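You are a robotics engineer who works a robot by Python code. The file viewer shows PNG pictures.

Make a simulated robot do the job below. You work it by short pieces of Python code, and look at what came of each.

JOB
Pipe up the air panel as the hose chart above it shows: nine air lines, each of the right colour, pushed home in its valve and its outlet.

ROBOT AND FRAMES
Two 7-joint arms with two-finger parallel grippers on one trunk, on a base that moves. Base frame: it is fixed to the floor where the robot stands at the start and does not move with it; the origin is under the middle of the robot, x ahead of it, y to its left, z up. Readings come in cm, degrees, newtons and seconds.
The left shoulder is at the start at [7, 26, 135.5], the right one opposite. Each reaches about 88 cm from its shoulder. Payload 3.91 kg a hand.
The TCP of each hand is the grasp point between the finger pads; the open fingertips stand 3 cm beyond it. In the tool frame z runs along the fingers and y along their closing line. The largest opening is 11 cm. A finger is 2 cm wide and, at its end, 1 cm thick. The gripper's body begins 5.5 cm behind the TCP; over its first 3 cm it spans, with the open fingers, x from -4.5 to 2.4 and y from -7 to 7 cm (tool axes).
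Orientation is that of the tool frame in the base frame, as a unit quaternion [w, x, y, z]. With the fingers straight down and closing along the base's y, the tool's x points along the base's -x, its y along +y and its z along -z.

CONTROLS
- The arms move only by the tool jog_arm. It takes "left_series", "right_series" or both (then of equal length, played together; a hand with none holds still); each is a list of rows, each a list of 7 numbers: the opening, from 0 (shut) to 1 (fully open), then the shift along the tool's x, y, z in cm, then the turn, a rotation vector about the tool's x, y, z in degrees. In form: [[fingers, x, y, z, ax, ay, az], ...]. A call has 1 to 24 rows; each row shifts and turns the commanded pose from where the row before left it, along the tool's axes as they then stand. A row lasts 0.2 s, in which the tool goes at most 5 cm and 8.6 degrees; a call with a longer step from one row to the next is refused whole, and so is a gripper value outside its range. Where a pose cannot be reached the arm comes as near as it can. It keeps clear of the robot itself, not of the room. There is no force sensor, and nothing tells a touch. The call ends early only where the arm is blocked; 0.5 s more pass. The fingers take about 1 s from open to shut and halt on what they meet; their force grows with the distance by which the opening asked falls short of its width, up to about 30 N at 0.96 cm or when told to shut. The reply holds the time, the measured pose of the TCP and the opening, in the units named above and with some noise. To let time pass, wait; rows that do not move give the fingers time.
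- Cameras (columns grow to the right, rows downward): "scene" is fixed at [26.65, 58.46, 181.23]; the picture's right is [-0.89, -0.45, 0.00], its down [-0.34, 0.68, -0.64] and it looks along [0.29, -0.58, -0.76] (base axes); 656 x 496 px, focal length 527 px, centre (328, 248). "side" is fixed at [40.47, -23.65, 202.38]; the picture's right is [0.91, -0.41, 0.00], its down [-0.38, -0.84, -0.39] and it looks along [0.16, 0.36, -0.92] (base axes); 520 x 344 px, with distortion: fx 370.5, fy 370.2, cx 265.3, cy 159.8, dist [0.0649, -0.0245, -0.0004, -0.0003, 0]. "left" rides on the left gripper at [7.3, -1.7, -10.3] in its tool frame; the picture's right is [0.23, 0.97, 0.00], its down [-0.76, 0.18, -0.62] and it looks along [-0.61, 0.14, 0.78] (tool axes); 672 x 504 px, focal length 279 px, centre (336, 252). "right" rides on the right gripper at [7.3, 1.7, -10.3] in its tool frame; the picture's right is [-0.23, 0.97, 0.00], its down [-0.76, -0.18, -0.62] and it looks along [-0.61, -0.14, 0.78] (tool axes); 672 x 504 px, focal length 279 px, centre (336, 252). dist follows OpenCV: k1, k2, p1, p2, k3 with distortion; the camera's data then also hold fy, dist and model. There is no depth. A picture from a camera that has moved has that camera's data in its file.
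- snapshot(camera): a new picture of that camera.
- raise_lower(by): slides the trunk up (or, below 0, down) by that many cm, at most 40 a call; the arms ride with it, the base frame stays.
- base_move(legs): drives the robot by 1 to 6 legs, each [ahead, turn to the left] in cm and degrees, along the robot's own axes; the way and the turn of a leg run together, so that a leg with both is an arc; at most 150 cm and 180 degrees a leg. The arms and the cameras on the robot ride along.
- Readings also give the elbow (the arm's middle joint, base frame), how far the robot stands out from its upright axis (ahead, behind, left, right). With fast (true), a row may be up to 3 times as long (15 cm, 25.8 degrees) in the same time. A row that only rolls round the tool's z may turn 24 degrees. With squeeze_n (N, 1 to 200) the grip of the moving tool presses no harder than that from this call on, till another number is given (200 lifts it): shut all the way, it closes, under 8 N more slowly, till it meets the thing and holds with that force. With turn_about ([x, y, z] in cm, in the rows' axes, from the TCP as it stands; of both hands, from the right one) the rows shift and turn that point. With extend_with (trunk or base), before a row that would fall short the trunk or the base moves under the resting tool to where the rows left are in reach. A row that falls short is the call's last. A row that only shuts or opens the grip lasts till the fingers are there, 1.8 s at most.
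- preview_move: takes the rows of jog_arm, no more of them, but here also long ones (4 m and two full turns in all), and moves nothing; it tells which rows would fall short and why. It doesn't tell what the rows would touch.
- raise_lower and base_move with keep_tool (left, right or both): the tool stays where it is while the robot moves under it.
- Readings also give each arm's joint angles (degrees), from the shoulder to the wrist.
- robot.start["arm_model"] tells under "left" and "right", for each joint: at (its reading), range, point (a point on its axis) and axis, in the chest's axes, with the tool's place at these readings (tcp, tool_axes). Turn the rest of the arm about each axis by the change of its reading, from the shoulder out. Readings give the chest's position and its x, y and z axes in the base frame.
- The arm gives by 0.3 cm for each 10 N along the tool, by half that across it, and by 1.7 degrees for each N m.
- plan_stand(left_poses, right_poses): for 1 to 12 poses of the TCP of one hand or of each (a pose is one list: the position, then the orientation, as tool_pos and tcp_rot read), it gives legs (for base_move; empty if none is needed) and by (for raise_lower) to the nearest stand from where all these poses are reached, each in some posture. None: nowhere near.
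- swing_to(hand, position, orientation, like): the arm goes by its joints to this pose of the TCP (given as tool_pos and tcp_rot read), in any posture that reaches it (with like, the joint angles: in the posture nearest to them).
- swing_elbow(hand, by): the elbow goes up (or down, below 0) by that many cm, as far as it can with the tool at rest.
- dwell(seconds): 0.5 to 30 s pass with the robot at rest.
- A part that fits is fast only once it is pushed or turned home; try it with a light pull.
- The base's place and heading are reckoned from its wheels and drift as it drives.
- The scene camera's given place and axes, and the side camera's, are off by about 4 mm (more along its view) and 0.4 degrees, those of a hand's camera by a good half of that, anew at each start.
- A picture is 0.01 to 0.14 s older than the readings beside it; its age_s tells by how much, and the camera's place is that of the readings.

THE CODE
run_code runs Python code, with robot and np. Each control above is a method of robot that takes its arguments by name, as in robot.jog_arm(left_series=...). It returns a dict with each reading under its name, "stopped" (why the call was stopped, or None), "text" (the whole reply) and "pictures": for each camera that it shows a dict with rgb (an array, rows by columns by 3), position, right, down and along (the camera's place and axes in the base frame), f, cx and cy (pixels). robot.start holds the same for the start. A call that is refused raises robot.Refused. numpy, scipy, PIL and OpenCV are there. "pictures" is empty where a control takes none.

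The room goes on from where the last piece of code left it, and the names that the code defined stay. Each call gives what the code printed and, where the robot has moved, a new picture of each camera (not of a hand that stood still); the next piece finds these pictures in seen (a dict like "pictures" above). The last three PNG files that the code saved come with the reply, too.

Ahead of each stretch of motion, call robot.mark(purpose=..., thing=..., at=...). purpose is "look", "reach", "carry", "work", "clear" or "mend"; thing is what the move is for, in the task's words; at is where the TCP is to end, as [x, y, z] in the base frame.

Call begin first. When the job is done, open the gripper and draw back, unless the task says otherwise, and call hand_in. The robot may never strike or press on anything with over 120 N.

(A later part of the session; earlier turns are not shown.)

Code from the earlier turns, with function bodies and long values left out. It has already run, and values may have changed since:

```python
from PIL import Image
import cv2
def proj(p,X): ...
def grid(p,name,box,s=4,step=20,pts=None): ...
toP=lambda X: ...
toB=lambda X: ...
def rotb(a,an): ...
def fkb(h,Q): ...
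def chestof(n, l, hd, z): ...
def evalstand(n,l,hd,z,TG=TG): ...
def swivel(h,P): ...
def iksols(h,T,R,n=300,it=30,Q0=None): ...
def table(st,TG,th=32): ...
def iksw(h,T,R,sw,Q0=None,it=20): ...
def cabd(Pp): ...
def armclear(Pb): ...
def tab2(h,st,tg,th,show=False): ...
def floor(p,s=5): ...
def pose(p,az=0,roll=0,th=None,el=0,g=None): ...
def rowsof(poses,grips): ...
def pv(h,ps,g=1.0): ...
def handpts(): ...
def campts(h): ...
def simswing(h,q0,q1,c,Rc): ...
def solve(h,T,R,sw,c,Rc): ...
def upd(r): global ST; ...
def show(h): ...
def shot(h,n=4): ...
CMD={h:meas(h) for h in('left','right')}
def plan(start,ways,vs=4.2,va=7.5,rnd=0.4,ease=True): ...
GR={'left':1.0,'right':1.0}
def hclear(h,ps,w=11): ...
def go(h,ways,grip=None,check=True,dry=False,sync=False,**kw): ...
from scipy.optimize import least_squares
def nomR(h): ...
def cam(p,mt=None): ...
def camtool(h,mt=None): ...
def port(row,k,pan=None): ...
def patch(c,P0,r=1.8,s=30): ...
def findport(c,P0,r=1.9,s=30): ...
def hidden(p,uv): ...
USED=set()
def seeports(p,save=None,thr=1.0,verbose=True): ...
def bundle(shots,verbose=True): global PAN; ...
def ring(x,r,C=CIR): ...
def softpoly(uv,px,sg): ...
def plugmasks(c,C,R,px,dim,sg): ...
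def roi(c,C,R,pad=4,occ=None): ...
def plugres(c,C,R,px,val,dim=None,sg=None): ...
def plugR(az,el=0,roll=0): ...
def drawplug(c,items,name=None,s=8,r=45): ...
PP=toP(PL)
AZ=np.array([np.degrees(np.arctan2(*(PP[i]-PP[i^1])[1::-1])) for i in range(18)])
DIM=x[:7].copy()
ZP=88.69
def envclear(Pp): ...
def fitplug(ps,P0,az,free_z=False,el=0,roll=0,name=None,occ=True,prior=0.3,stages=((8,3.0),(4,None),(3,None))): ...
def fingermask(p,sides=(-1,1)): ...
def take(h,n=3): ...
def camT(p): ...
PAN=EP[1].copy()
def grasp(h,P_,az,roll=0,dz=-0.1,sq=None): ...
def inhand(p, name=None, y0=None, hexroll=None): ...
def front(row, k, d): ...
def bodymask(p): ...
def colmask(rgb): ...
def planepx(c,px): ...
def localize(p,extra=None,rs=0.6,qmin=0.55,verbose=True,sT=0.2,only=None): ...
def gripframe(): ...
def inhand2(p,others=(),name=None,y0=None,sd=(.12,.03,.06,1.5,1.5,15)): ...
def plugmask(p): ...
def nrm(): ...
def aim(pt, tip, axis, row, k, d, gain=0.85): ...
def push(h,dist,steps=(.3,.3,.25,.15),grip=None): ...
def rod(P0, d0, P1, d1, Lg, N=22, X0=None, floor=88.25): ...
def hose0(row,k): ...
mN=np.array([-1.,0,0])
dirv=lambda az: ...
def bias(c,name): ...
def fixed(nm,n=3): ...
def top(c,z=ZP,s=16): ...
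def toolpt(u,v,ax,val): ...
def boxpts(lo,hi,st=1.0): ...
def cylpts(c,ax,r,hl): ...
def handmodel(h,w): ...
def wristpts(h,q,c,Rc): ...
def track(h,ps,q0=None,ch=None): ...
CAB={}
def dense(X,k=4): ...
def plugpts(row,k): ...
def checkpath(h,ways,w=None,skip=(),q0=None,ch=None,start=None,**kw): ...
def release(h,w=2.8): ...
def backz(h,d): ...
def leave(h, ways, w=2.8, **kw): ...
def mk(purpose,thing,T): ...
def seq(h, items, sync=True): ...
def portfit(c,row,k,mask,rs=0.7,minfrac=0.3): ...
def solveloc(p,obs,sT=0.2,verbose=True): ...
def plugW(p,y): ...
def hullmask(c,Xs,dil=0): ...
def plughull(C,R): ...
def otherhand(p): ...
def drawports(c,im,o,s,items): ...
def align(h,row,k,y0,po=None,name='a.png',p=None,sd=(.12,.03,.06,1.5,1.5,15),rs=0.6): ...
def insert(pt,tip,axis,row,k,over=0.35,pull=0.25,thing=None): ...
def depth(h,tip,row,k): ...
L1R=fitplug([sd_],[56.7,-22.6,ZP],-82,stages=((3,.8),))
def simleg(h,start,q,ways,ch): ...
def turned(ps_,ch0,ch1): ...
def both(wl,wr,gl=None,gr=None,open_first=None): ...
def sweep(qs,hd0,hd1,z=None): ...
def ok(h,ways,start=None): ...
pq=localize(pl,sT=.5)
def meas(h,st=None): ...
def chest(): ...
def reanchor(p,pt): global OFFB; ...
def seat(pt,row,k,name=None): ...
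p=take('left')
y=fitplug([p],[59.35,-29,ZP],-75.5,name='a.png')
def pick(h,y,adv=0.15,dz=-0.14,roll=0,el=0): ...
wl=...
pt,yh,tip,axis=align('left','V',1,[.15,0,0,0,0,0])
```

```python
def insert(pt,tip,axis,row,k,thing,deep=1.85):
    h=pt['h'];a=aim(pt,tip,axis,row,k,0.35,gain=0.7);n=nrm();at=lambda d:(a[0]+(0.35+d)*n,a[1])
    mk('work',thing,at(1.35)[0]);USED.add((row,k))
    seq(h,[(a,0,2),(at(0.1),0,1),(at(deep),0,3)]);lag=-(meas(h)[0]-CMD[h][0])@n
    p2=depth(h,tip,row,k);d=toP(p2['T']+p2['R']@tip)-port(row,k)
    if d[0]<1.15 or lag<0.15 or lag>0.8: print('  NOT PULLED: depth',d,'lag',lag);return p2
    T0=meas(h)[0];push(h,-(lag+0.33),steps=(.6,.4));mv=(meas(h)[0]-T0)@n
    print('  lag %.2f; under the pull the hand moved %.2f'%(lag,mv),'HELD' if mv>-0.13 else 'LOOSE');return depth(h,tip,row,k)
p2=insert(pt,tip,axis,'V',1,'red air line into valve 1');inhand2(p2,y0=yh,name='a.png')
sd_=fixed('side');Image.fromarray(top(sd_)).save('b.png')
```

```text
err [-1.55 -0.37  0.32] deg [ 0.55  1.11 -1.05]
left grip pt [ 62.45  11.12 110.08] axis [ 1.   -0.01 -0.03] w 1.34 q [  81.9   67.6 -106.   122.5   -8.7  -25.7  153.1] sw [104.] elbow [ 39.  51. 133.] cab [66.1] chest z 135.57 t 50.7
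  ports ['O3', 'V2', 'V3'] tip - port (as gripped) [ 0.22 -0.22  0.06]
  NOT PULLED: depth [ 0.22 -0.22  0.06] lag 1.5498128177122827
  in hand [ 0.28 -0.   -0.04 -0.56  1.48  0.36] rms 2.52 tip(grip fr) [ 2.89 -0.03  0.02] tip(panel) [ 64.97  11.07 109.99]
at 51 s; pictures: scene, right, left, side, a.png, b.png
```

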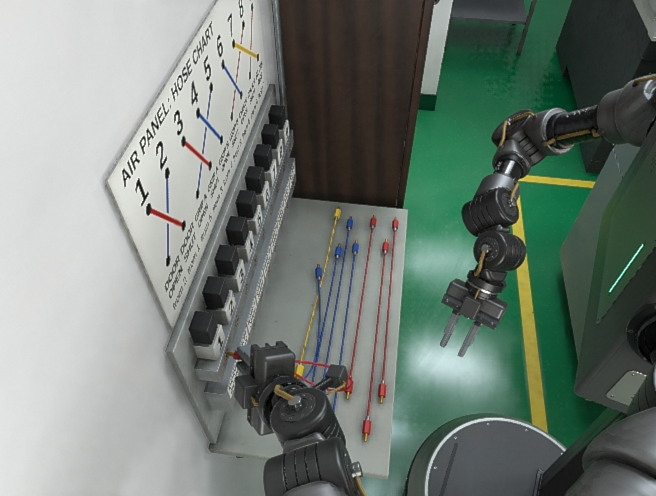

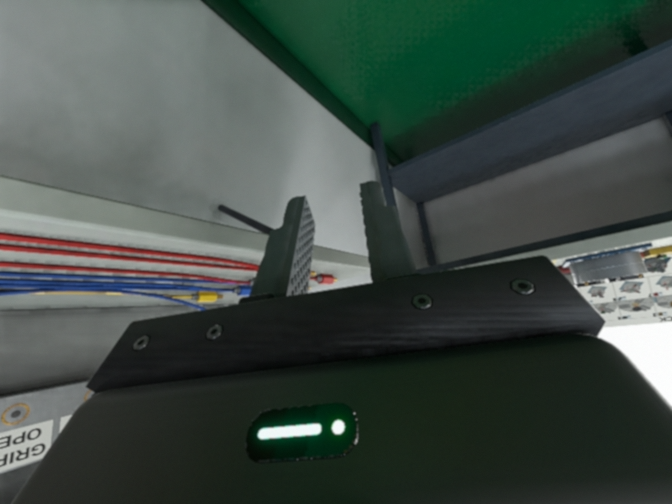

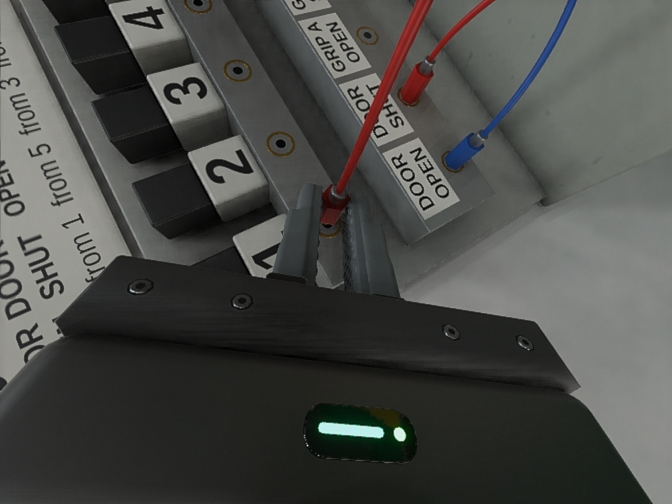

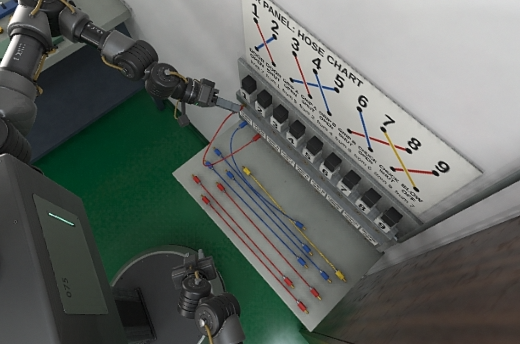

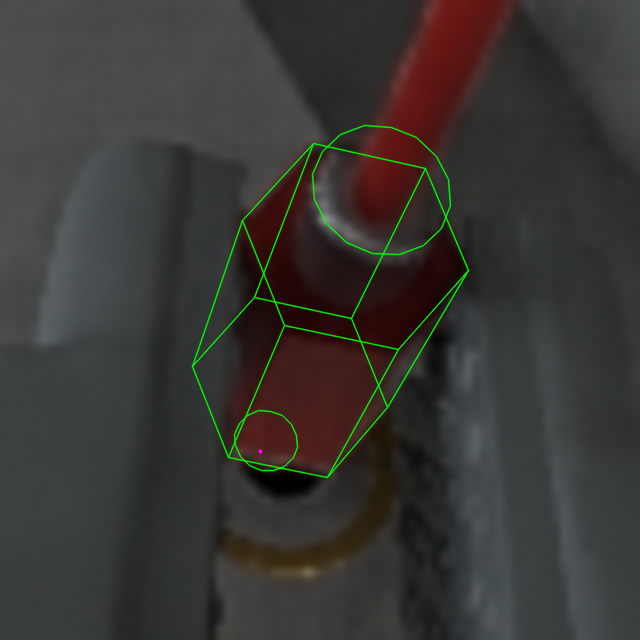

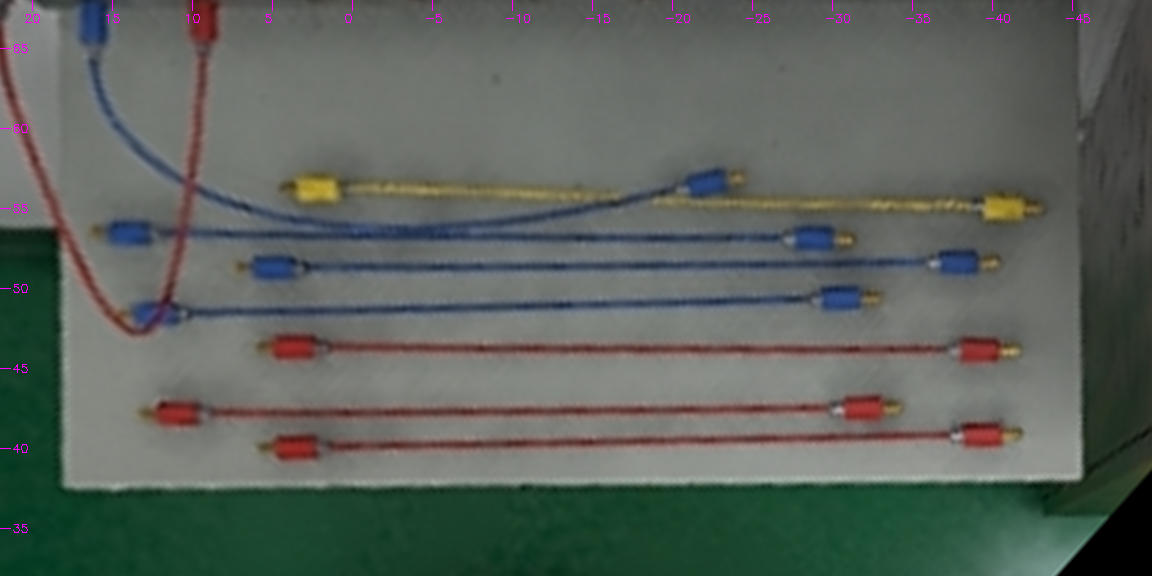

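```python
USED.discard(('V',1));mk('mend','red air line into valve 1',CMD['left'][0]-2.3*nrm())
r=push('left',-2.3,steps=(.5,.5))
pt,yh,tip,axis=align('left','V',1,[.2,0,0,0,0,0])
```

```text
err [-0.08 -0.44  0.23] deg [0.33 0.24 0.11]
left grip pt [ 61.68  11.06 110.02] axis [ 1.    0.01 -0.02] w 1.34 q [  80.4   68.4 -105.6  125.8   -6.7  -30.   151.7] sw [104.] elbow [ 39.  52. 132.] cab [65.7] chest z 135.6 t 51.5
  in hand [ 0.25 -0.   -0.04 -0.4   0.98  0.75] rms 2.69 tip(grip fr) [ 2.86 -0.02  0.01] tip(panel) [ 64.21  10.98 110.02]
  target port [-0.01  0.02] q0.91 v0.25
  left ['O3', 'V2', 'V3', 'V4', 'V1'] dT [-0.34 -0.08  0.02] sd [0.05 0.02 0.02] dR [ 0.09 -0.03  0.04] px 0.16
  tip - port [-0.49 -0.3   0.07] axis [57.29  0.89 -0.04]
at 52 s; pictures: scene, right, left, side, a.png
```

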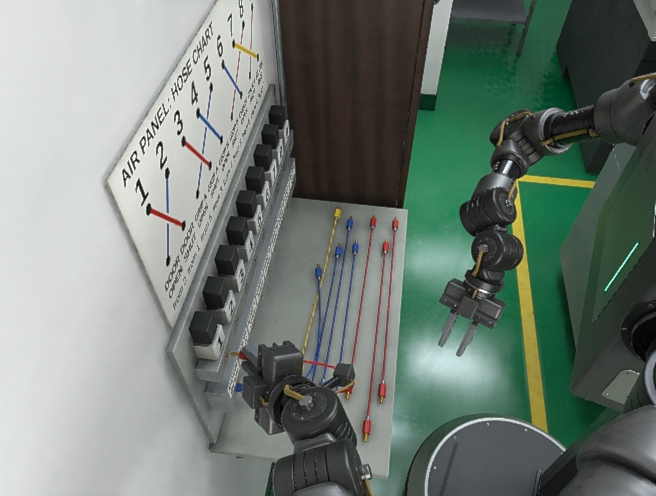

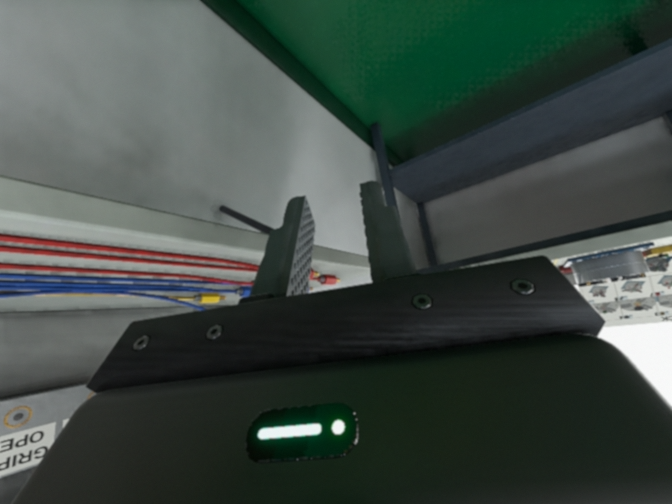

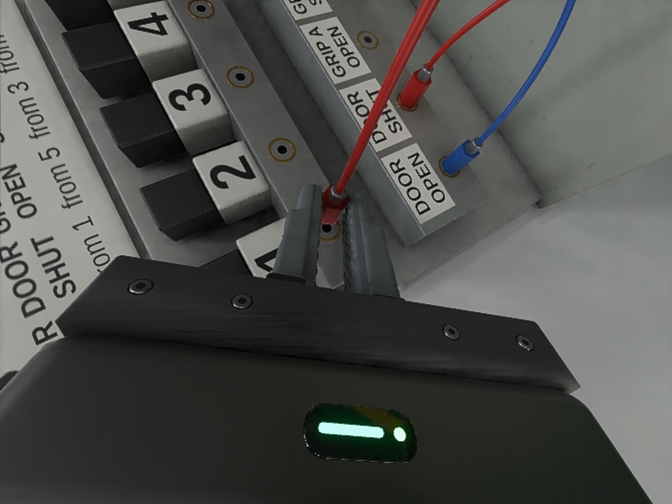

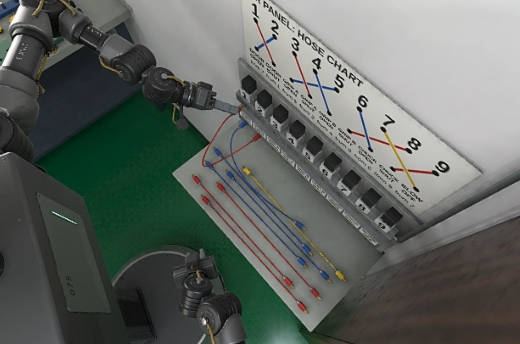

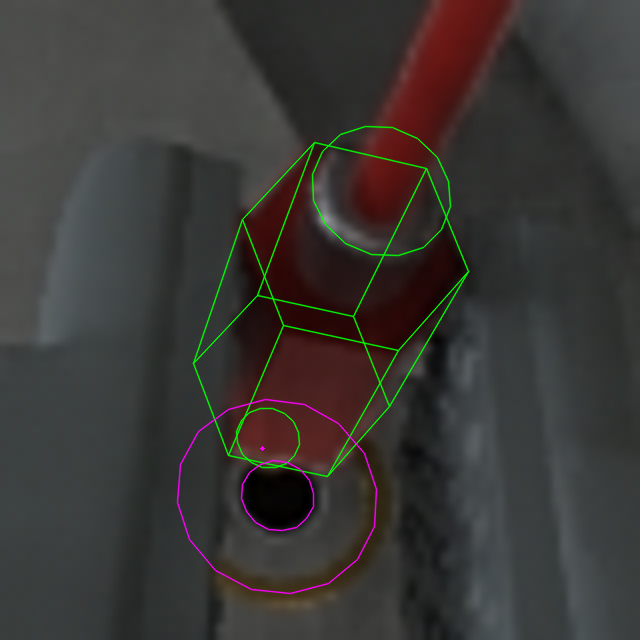

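```python
def near(pt,tip,axis,row,k,d=0.2):
    h=pt['h'];a=aim(pt,tip,axis,row,k,d,gain=0.7);seq(h,[(a,0,2)])
near(pt,tip,axis,'V',1,0.2)
pt,yh,tip,axis=align('left','V',1,[.2,0,0,0,0,0])
```

```text
err [-0.22  0.02 -0.01] deg [-0.    0.03  0.22]
left grip pt [ 61.76  11.4  109.94] axis [ 1.    0.01 -0.02] w 1.34 q [  80.3   68.7 -105.5  125.2   -6.7  -29.2  151.5] sw [104.] elbow [ 38.  52. 132.] cab [65.9] chest z 135.53 t 52.3
  in hand [ 0.25 -0.   -0.04 -0.39  0.85  0.68] rms 2.61 tip(grip fr) [ 2.86 -0.02  0.  ] tip(panel) [ 64.49  11.34 109.92]
  target port [-0.   -0.01] q0.88 v0.15
  left ['O3', 'V2', 'V3', 'V1'] dT [-0.12 -0.06  0.02] sd [0.05 0.02 0.02] dR [ 0.15 -0.    0.  ] px 0.11
  tip - port [-0.2   0.05 -0.02] axis [57.29  0.76 -0.14]
at 52 s; pictures: scene, left, side, a.png
```

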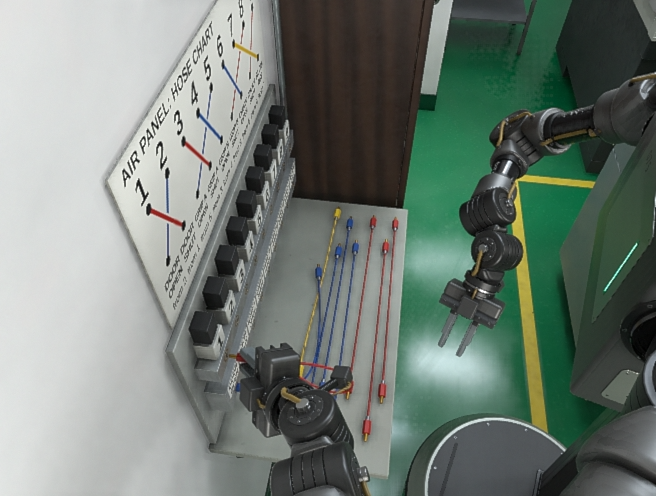

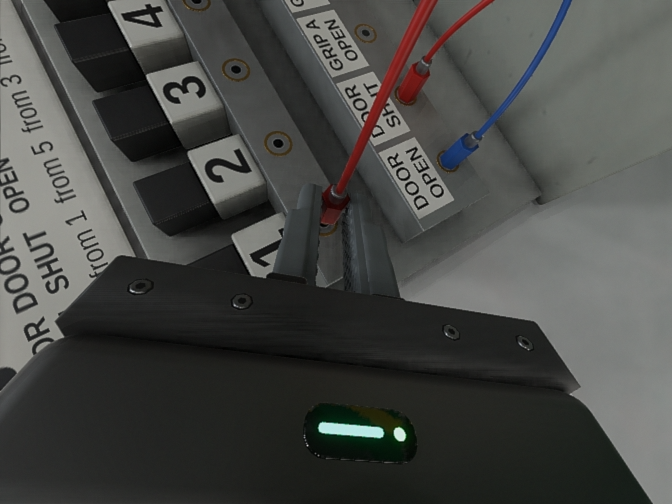

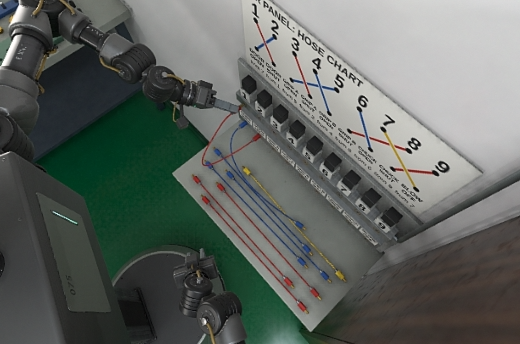

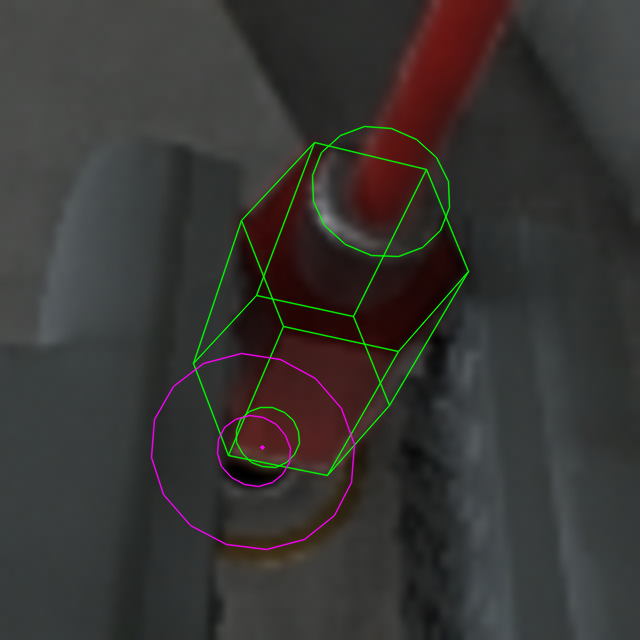

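```python
def home(pt,tip,row,k,thing,deep=1.85):
    h=pt['h'];n=nrm();e=pt['T']+pt['R']@tip-toB(port(row,k));d0=e@n;lat=e-d0*n;CMD[h]=meas(h);T,R=CMD[h];at=lambda d:(T-0.8*lat+(d-d0)*n,R)
    mk('work',thing,at(1.35)[0]);USED.add((row,k))
    seq(h,[(at(max(d0+.1,0.1)),0,1),(at(deep),0,3)])
    p2=depth(h,tip,row,k);d=toP(p2['T']+p2['R']@tip)-port(row,k)
    if d[0]<1.12: print('  NOT HOME');return p2
    T0=meas(h)[0];push(h,-(deep-d[0]+0.35),steps=(.6,.4));p3=depth(h,tip,row,k);mv=(p3['T']-p2['T'])@n
    print('  under the pull the hand moved %.2f (camera) %.2f (reading)'%(mv,(meas(h)[0]-T0)@n),'HELD' if mv>-0.15 else 'LOOSE');return p3
p2=home(pt,tip,'V',1,'red air line into valve 1');inhand2(p2,y0=yh,name='a.png');
```

```text
err [-0.52  0.2   0.14] deg [ 0.13  0.31 -0.58]
left grip pt [ 63.26  11.56 110.08] axis [ 1.   -0.   -0.02] w 1.34 q [  81.    67.7 -104.8  121.9   -8.5  -25.9  152.6] sw [104.] elbow [ 39.  51. 132.] cab [66.2] chest z 135.62 t 53.4
  ports ['O3', 'V2', 'V3'] tip - port (as gripped) [1.07 0.02 0.03]
  NOT HOME
  in hand [ 0.31  0.   -0.07 -0.33  0.81  1.57] rms 2.82 tip(grip fr) [ 2.92 -0.01 -0.03] tip(panel) [ 65.82  11.29 109.94]
at 53 s; pictures: scene, left, side, a.png
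```

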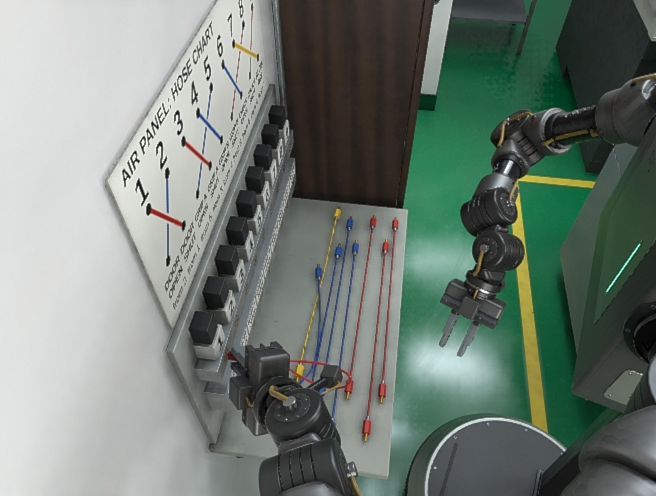

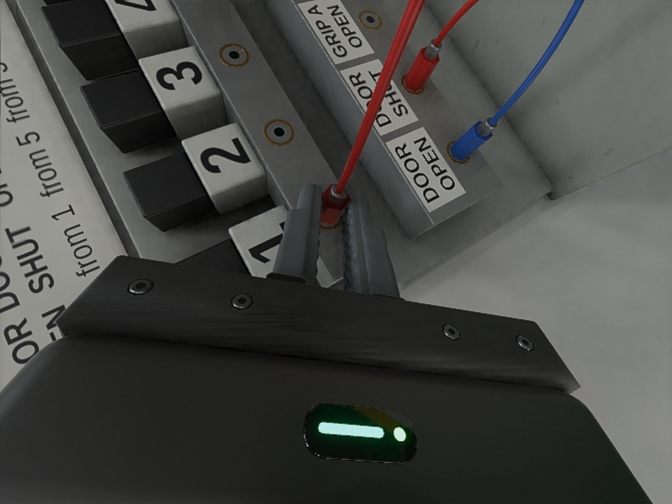

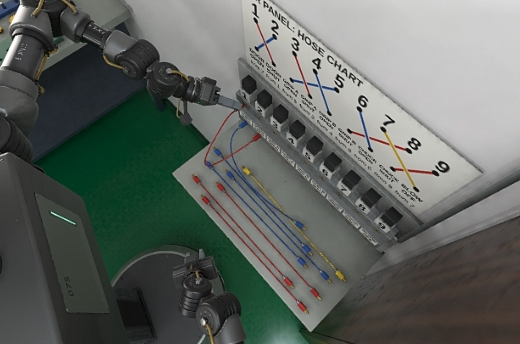

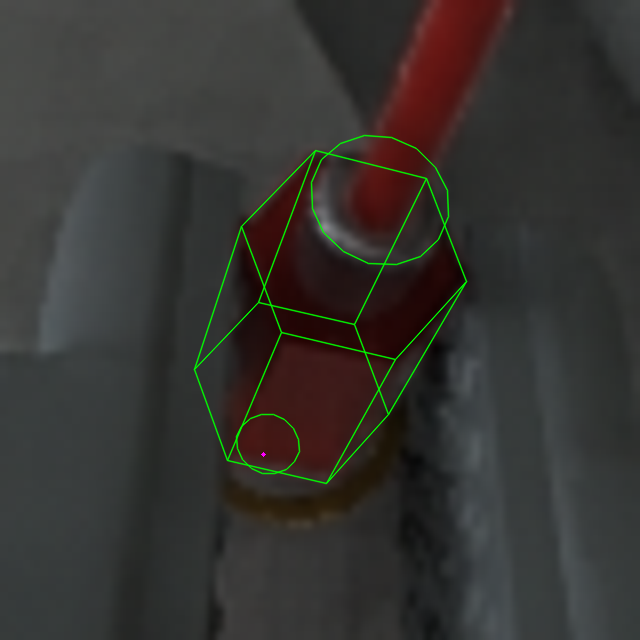

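```python
r=push('left',0.42,steps=(1.,));p3=depth('left',tip,'V',1);inhand2(p3,y0=yh,name='a.png');print((p3['T']-p2['T'])@nrm())
```

```text
err [-0.54 -0.    0.04] deg [ 0.18  0.44 -0.66]
left grip pt [ 63.65  11.37 109.97] axis [ 1.   -0.01 -0.03] w 1.34 q [  81.1   67.5 -104.6  121.1   -8.8  -25.2  152.7] sw [104.] elbow [ 39.  51. 132.] cab [66.3] chest z 135.62 t 53.8
  ports ['O3', 'V2', 'V3'] tip - port (as gripped) [ 1.5  -0.01  0.01]
  in hand [ 0.32 -0.    0.   -0.56  3.75  1.41] rms 2.80 tip(grip fr) [ 2.92 -0.03  0.17] tip(panel) [ 66.25  11.42 110.06]
0.43480025500769914
at 54 s; pictures: scene, left, side, a.png
```

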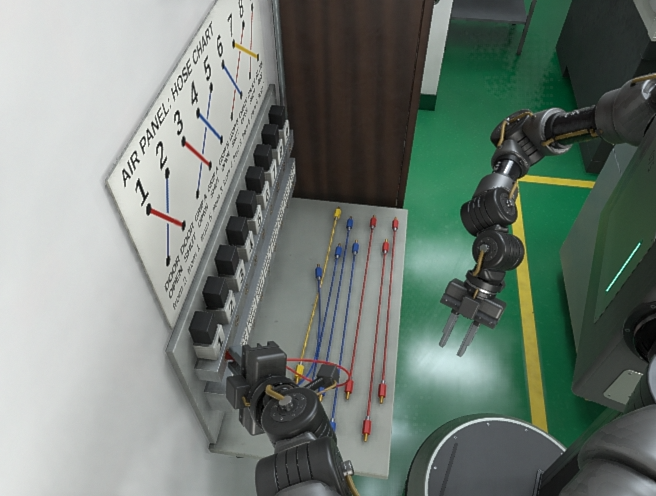

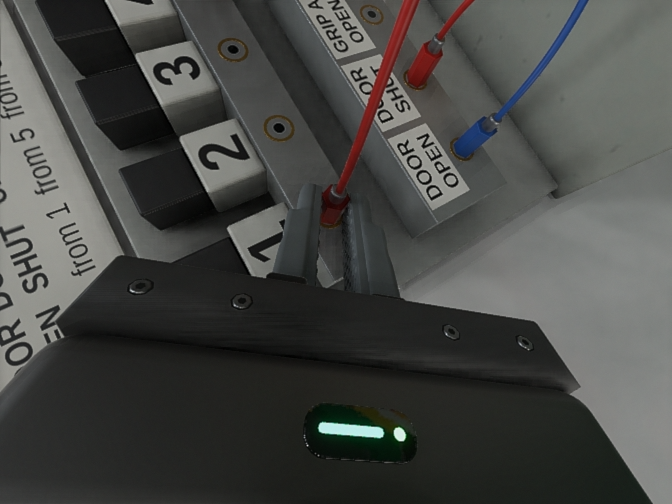

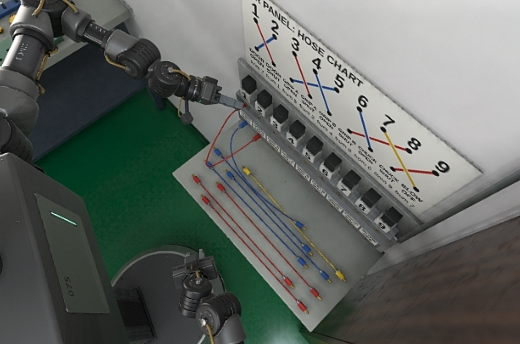

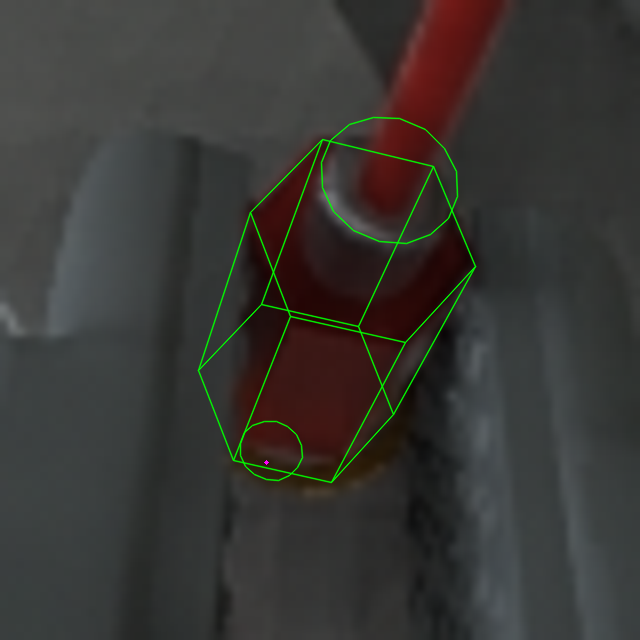

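```python
r=push('left',-1.1,steps=(.6,.4));p4=depth('left',tip,'V',1);print((p4['T']-p3['T'])@nrm())
Image.fromarray(np.hstack([seat(p4,'O',1),seat(p4,'O',2)])).save('a.png')
sd_=fixed('side');L1R=fitplug([sd_],L1R[:3],L1R[3],stages=((4,1.5),(3,.8),))
CAB['L0']=rod(hose0('O',2),mN,hose0('V',1),mN,11);CAB['L1']=rod(hose0('O',1),mN,L1R[:3]-1.9*dirv(L1R[3]),-dirv(L1R[3]),11)
def drawcabs(c,box,s=4):
    im=cv2.resize(c['rgb'][box[1]:box[3],box[0]:box[2]],None,fx=s,fy=s,interpolation=cv2.INTER_CUBIC)
    for X in CAB.values():
        for u in proj(c,toB(X)): cv2.circle(im,(int((u[0]-box[0]+.5)*s),int((u[1]-box[1]+.5)*s)),2,(0,255,0),-1)
    return im
Image.fromarray(drawcabs(sd_,(170,90,370,290),5)).save('b.png')
T,R=meas('left')
wl=[(T-3*R[:,2]+toB([0,0,2]),R),pose((55,6,117),-20,35),pose((50,-12,113),-60,10),pose((55.5,-21.5,98),-78),pose(L1R[:3]+[0,0,2.2],L1R[3])]
checkpath('left',wl,w=2.8,skip=(('V',1),));print(ok('left',wl))
```

```text
err [ 0.52  0.03 -0.1 ] deg [-0.32 -0.28 -0.1 ]
left grip pt [ 63.64  11.38 109.87] axis [ 1.    0.   -0.01] w 1.34 q [  80.    68.  -104.4  122.3   -7.   -26.8  151.5] sw [103.] elbow [ 38.  52. 132.] cab [66.1] chest z 135.65 t 54.7
  ports ['O3', 'V2', 'V3'] tip - port (as gripped) [1.5  0.   0.02]
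-0.04147884386217459
  seat O1 gap 0.06 [16.85] cost 4.9
  seat O2 gap -0.02 [23.11] cost 7.1
plug [ 56.76 -22.25  88.69 -82.68   0.     0.  ] rms 4.19
   env-fing     [ 1.1  3.1  4.7  6.4  7.7  8.6  9.3  9.9 10.6 11.2 11.5 11.1 10.1  8.9  7.7  6.6  4.1  2.3]
   L0-fing      [ 1.4  2.5  3.   4.8  6.6  8.6 10.1 12.  14.1 16.2 18.1 19.7 20.2 19.9 20.2 20.5 20.7 20.9]
  rows 18 margin [19 14 12 10  9  9 10 12 15 18 22 29 36 40 37 34 32 30] j [7 4 4 4 4 4 4 4 4 4 4 4 4 3 2 2 2 2] q end [  77.    7. -114.   72.  -24.   -3.   86.] sw [112.]
True
at 55 s; pictures: scene, right, side, a.png, b.png
```

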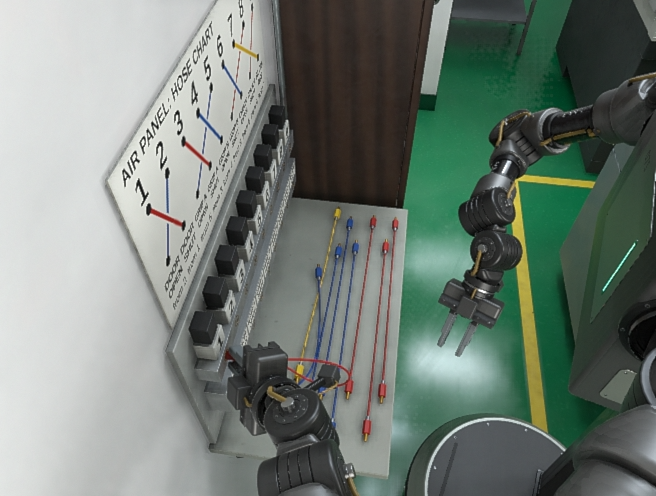

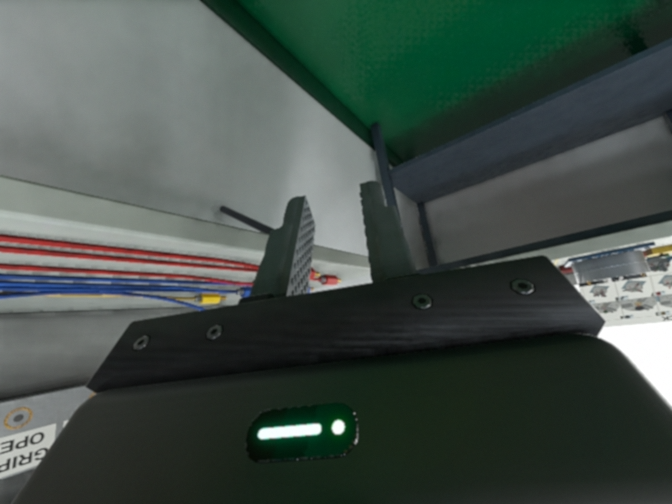

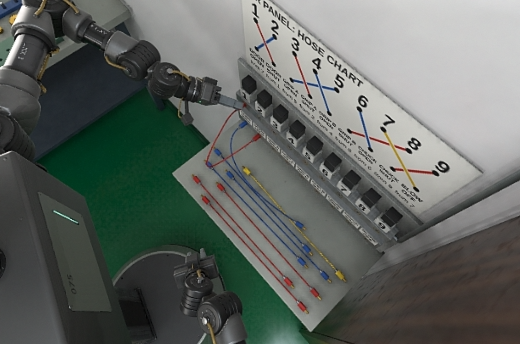

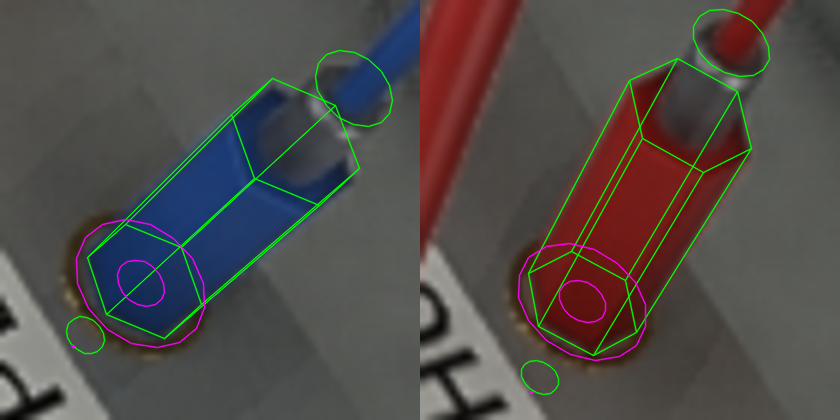

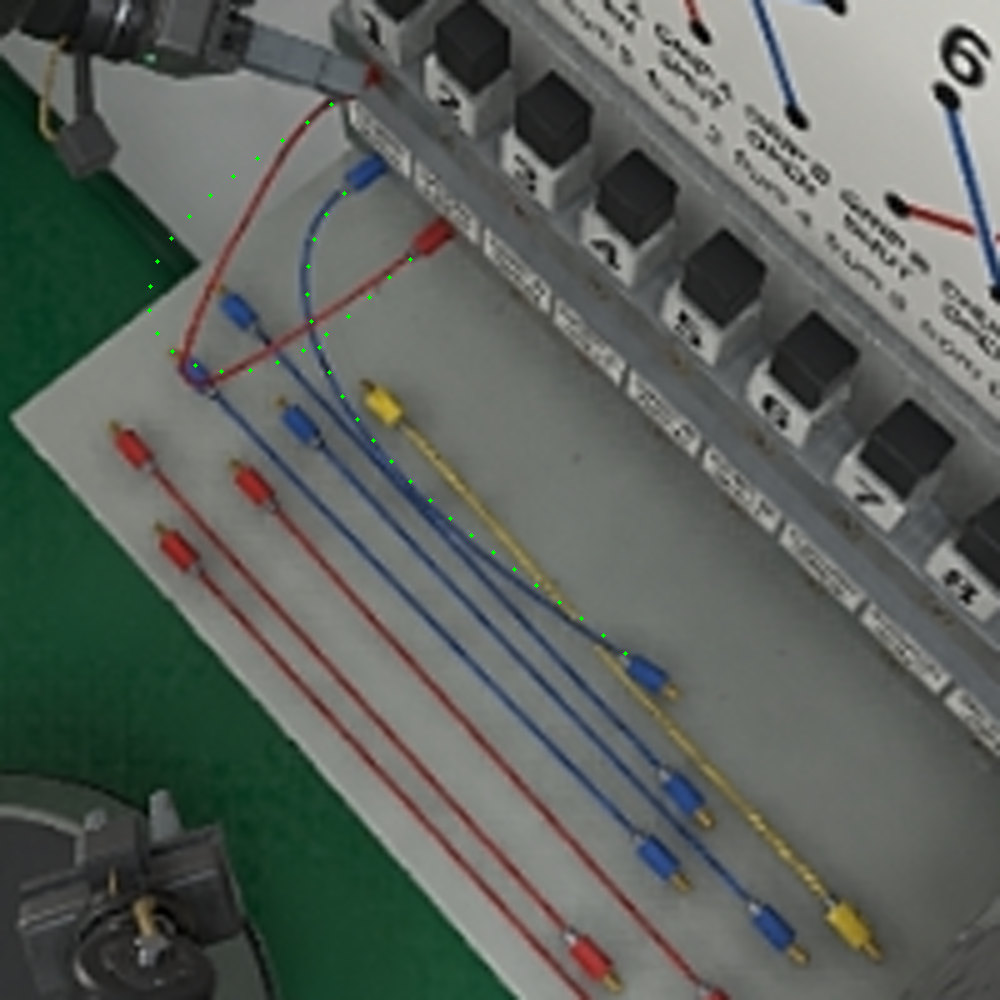

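```python
wl[-1]=pose([57.6,-24.5,ZP+2.6],-84)
assert ok('left',wl)
mk('reach','blue air line, free end',pose(L1R[:3],L1R[3])[0])
r=leave('left',wl,2.5)
p=take('left');y=fitplug([p],L1R[:3],L1R[3],name='a.png',free_z=False);y3=fitplug([p],[53.2,-28.8,ZP],-90.6)
def topzoom(c,n0,l0,z=88.25,r=7,s=70):
    Nq,Lq=np.meshgrid(np.arange(n0+r,n0-r,-1/s),np.arange(l0+r,l0-r,-1/s),indexing='ij');uv=proj(c,toB(np.stack([Nq,Lq,0*Nq+z],-1))).astype(np.float32)
    im=cv2.remap(c['rgb'],uv[...,0],uv[...,1],cv2.INTER_CUBIC).copy()
    for n in range(int(n0-r)+1,int(n0+r)+1): cv2.line(im,(0,int((n0+r-n)*s)),(im.shape[1],int((n0+r-n)*s)),(200,120,200),1);cv2.putText(im,str(n),(2,int((n0+r-n)*s)-2),0,.45,(255,0,255))
    for l in range(int(np.floor(l0-r))+1,int(np.floor(l0+r))+1): cv2.line(im,(int((l0+r-l)*s),0),(int((l0+r-l)*s),12),(255,0,255),1);cv2.putText(im,str(l),(int((l0+r-l)*s)-8,24),0,.45,(255,0,255))
    return im
Image.fromarray(topzoom(cam(p),56,-24)).save('b.png')
```

```text
err [0.09 0.1  0.11]
left grip pt [ 57.69 -24.4   91.4 ] axis [ 0.1 -1.   0. ] w 2.46 q [  78.3    3.5 -115.9   66.5  -23.2    1.3   86.8] sw [115.] elbow [ 49.  13. 126.] cab [30.1] chest z 135.19 t 59.3
plug [ 56.86 -21.9   88.69 -78.19   0.     0.  ] rms 8.17
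plug [ 53.51 -28.39  88.69 -90.09   0.     0.  ] rms 3.09
at 59 s; pictures: scene, left, side, a.png, b.png
```

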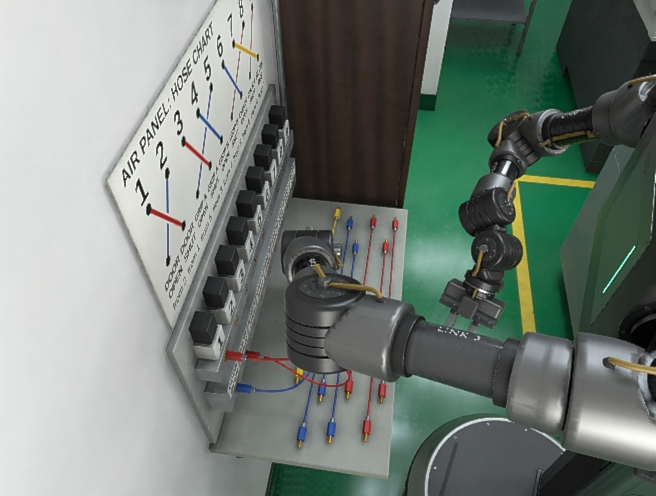

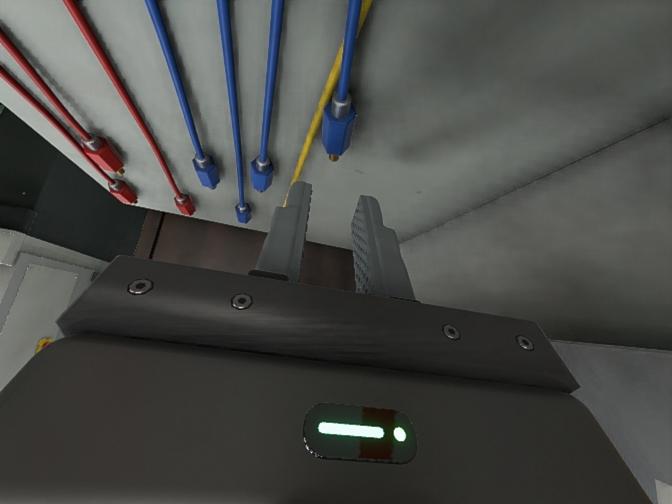

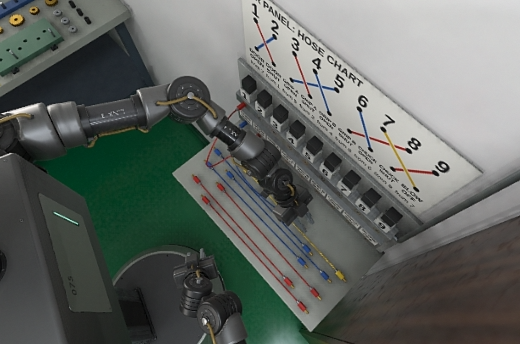

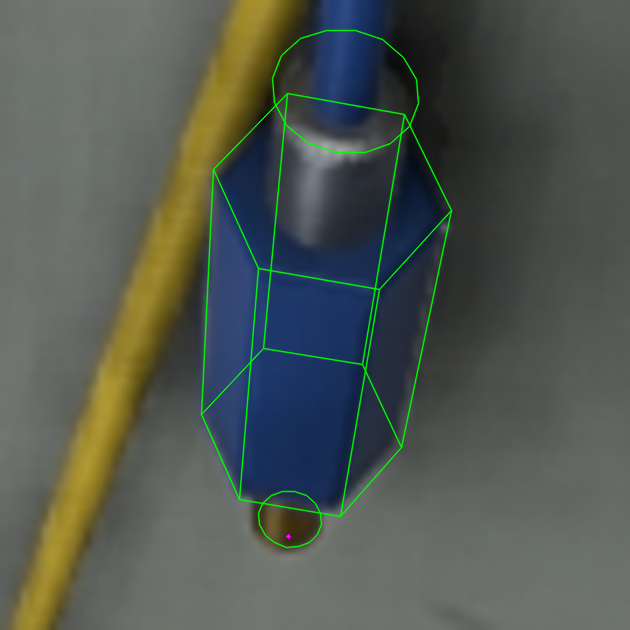

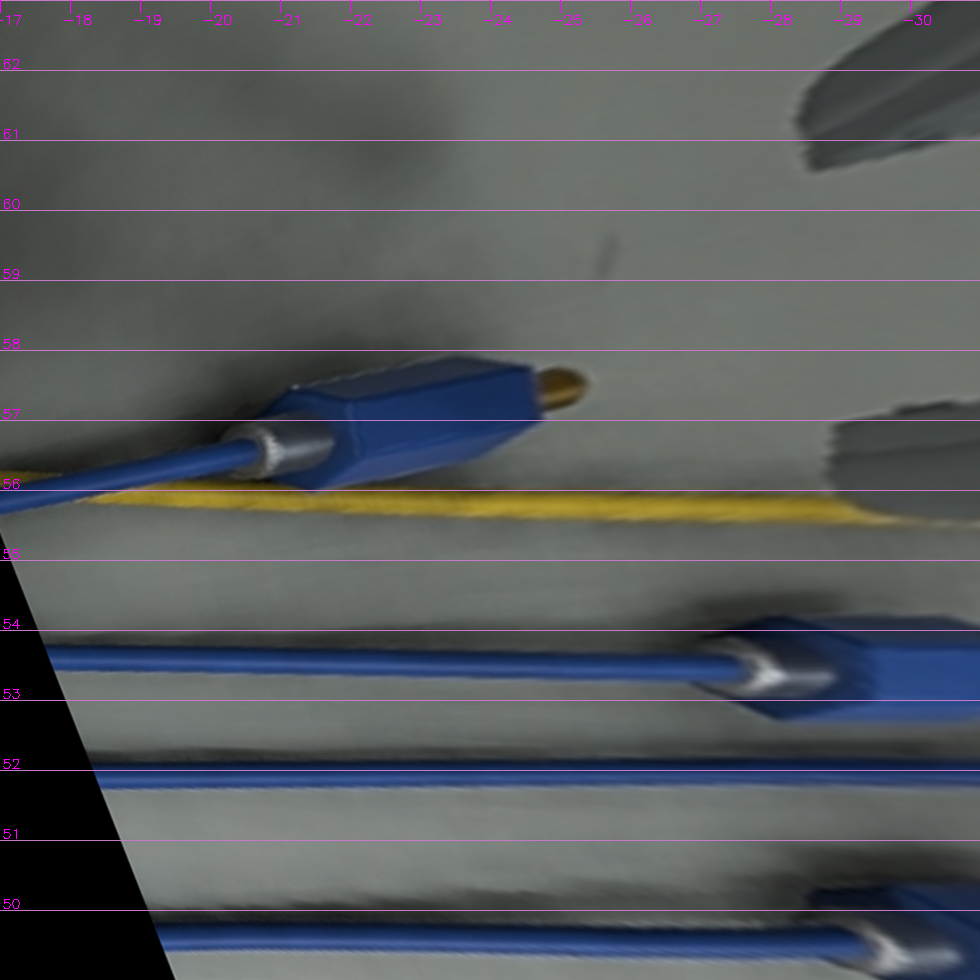

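```python
zz=ZP-0.2
a=pose((58.55,-26.1,zz+0.9),-86);b=pose((58.55,-26.1,zz),-86);c_=pose((56.85,-25.6,zz),-83);d_=pose((56.88,-22.15,zz),-80)
checkpath('left',[a,b,c_,d_],w=2.46,vs=1.5,skip=('L1',))
r=seq('left',[(a,2.5,2),(b,2.5,1),(None,2.5,1),(c_,2.5,2),(d_,2.5,3)])
p=take('left');y=fitplug([p],y[:3],y[3],name='a.png');grid(p,'b.png',(240,100,430,260),6)
```

```text
env-fing     [ 2.2  1.2 -0.1 -0.1 -0.1 -0.1 -0.1]
  rows 7 margin [25 23 21 23 26 28 29] j [2 2 2 2 2 2 2] q end [  75.    6. -116.   70.  -21.   -5.   88.] sw [112.]
err [-0.17 -0.09  0.09] deg [-0.29 -0.01  0.06]
left grip pt [ 56.71 -22.25  88.59] axis [ 0.17 -0.98  0.01] w 2.47 q [  74.8    6.3 -116.1   70.   -20.6   -4.9   87.9] sw [112.] elbow [ 49.  15. 124.] cab [32.1] chest z 135.4 t 61.4
plug [ 56.39 -21.36  88.69 -75.41   0.     0.  ] rms 2.78
at 61 s; pictures: scene, left, side, a.png, b.png
```

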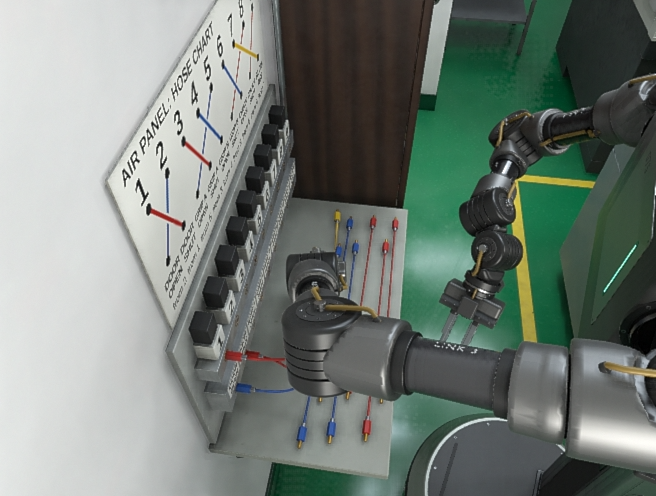

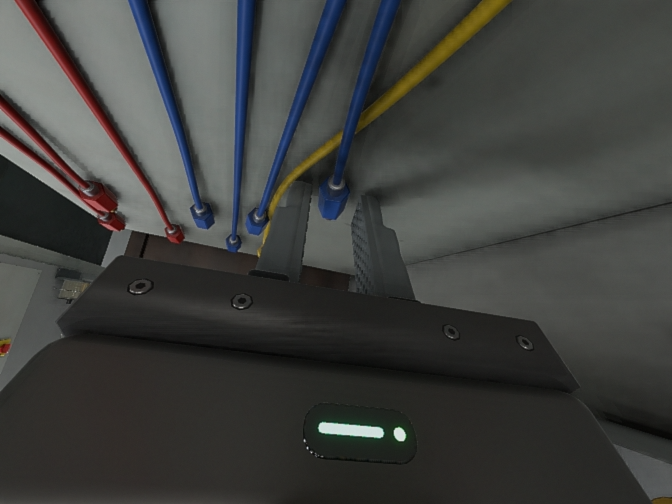

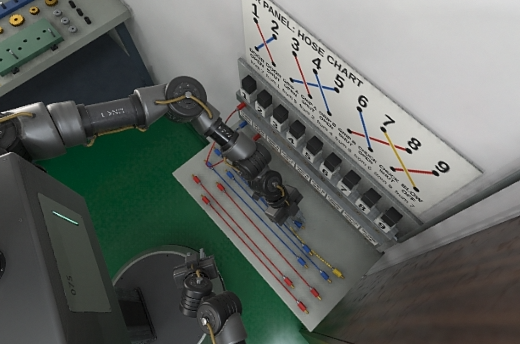

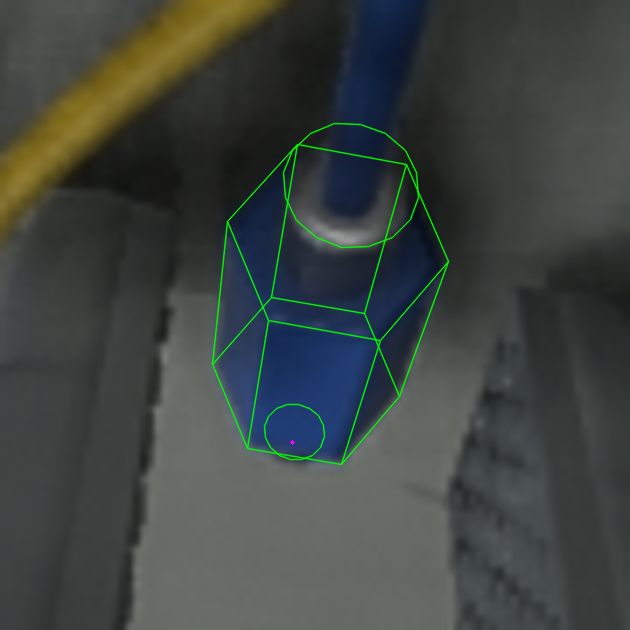

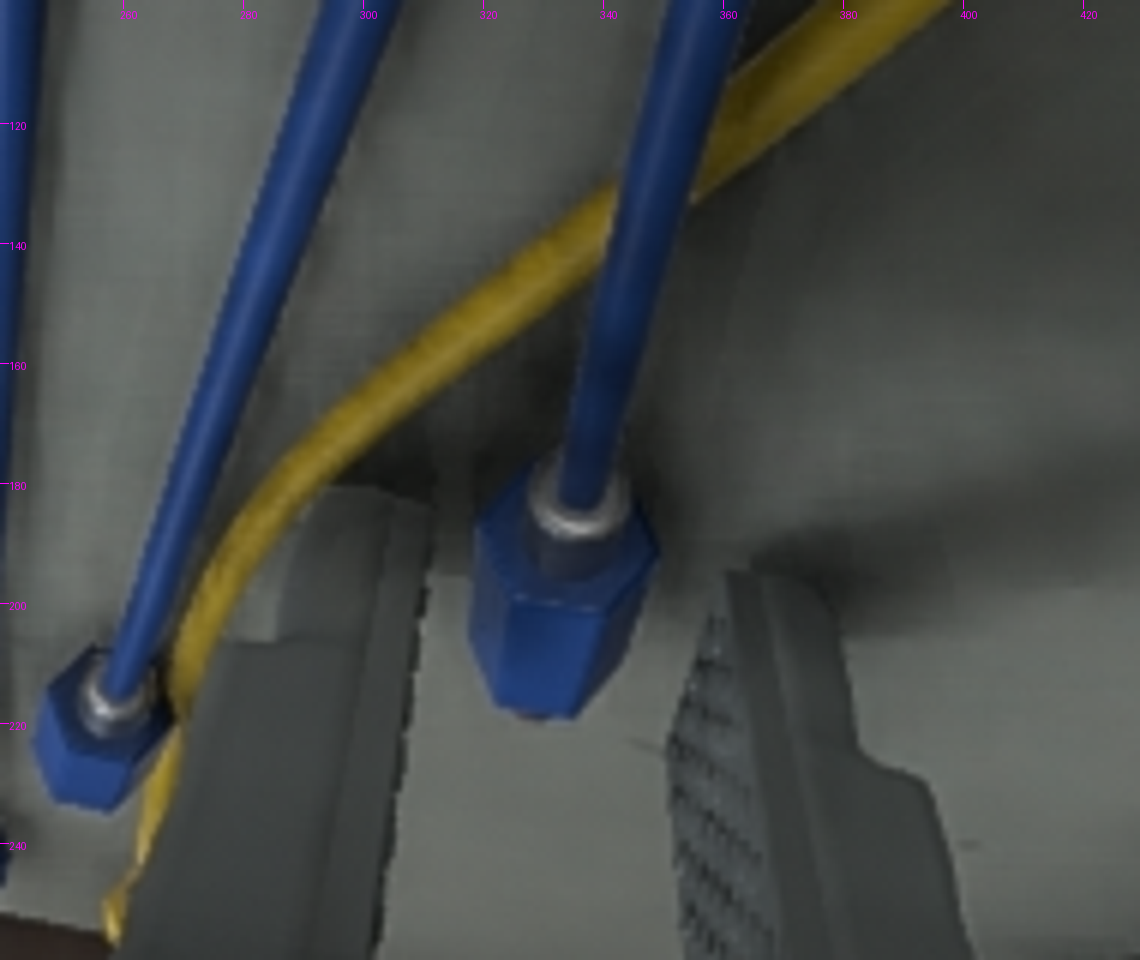

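```python
fitplug([p],y[:3],y[3],free_z=True,prior=2,stages=((4,None),(3,None)))
for i in(11,13,15): print(PP[i]+[.25,.12,0]);fitplug([p],[PP[i][0]+.25,PP[i][1]+.4,ZP],AZ[i],stages=((5,2),(3,None)))
sd_=fixed('side')
for i in(11,13,15): fitplug([sd_],[PP[i][0]+.25,PP[i][1]+.1,ZP],AZ[i],stages=((4,1.5),(3,.8)))
```

```text
plug [ 56.56 -21.95  88.43 -75.53   1.31  -0.52] rms 2.54
[ 49.35 -30.51  89.37]
plug [ 49.6  -29.85  88.69 -88.01   0.     0.  ] rms 3.06
[ 46.2  -38.98  89.19]
plug [ 46.41 -38.35  88.69 -90.02   0.     0.  ] rms 3.98
[ 42.63 -31.8   89.01]
plug [ 42.76 -31.44  88.69 -90.94   0.     0.  ] rms 6.6
plug [ 49.36 -30.57  88.69 -89.42   0.     0.  ] rms 1.89
plug [ 46.11 -39.14  88.69 -89.87   0.     0.  ] rms 2.02
plug [ 42.47 -31.94  88.69 -89.86   0.     0.  ] rms 3.85
at 61 s; pictures: none, as the robot has not moved
```

```python
a=pose((56.53,-21.85,88.42),-76.5)
r=seq('left',[(a,2.5,1),(None,2.5,1),(None,0,1)]);p=take('left');yh,tip,axis=inhand2(p,name='a.png',sd=(.15,.03,.08,3,3,15))
wl=[pose((54.5,-19,96),-70,3),pose((52,-8,107),-35,25),pose(front('V',2,5),0,48),pose(front('V',2,1.2),PAN[3],48)]
checkpath('left',wl,skip=('L1',));print(ok('left',wl))
```

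```text
err [ 0.13 -0.12  0.04] deg [-0.09  0.01  0.26]
left grip pt [ 56.67 -21.97  88.46] axis [ 0.24 -0.97  0.  ] w 1.39 q [  74.4    6.9 -115.2   72.2  -21.4   -9.2   90.5] sw [111.] elbow [ 49.  15. 124.] cab [32.2] chest z 135.46 t 62.7
  in hand [-0.14  0.01 -0.07 -1.42  0.39  1.89] rms 2.21 tip(grip fr) [ 2.47 -0.05 -0.06] tip(panel) [ 57.21 -24.38  88.41]
   L0-hous      [15.  14.1 13.3 12.5 11.9 11.4  9.9  8.7  7.6  6.2  4.4  3.   2.5  1.7  1. ]
  rows 15 margin [32 35 38 40 36 31 26 22 18 16 14 12 11 14 14] j [2 3 3 3 4 4 4 4 4 4 4 4 4 4 7] q end [ 77.  58. -96. 127. -18. -42. 158.] sw [99.]
True
at 63 s; pictures: scene, left, side, a.png
```

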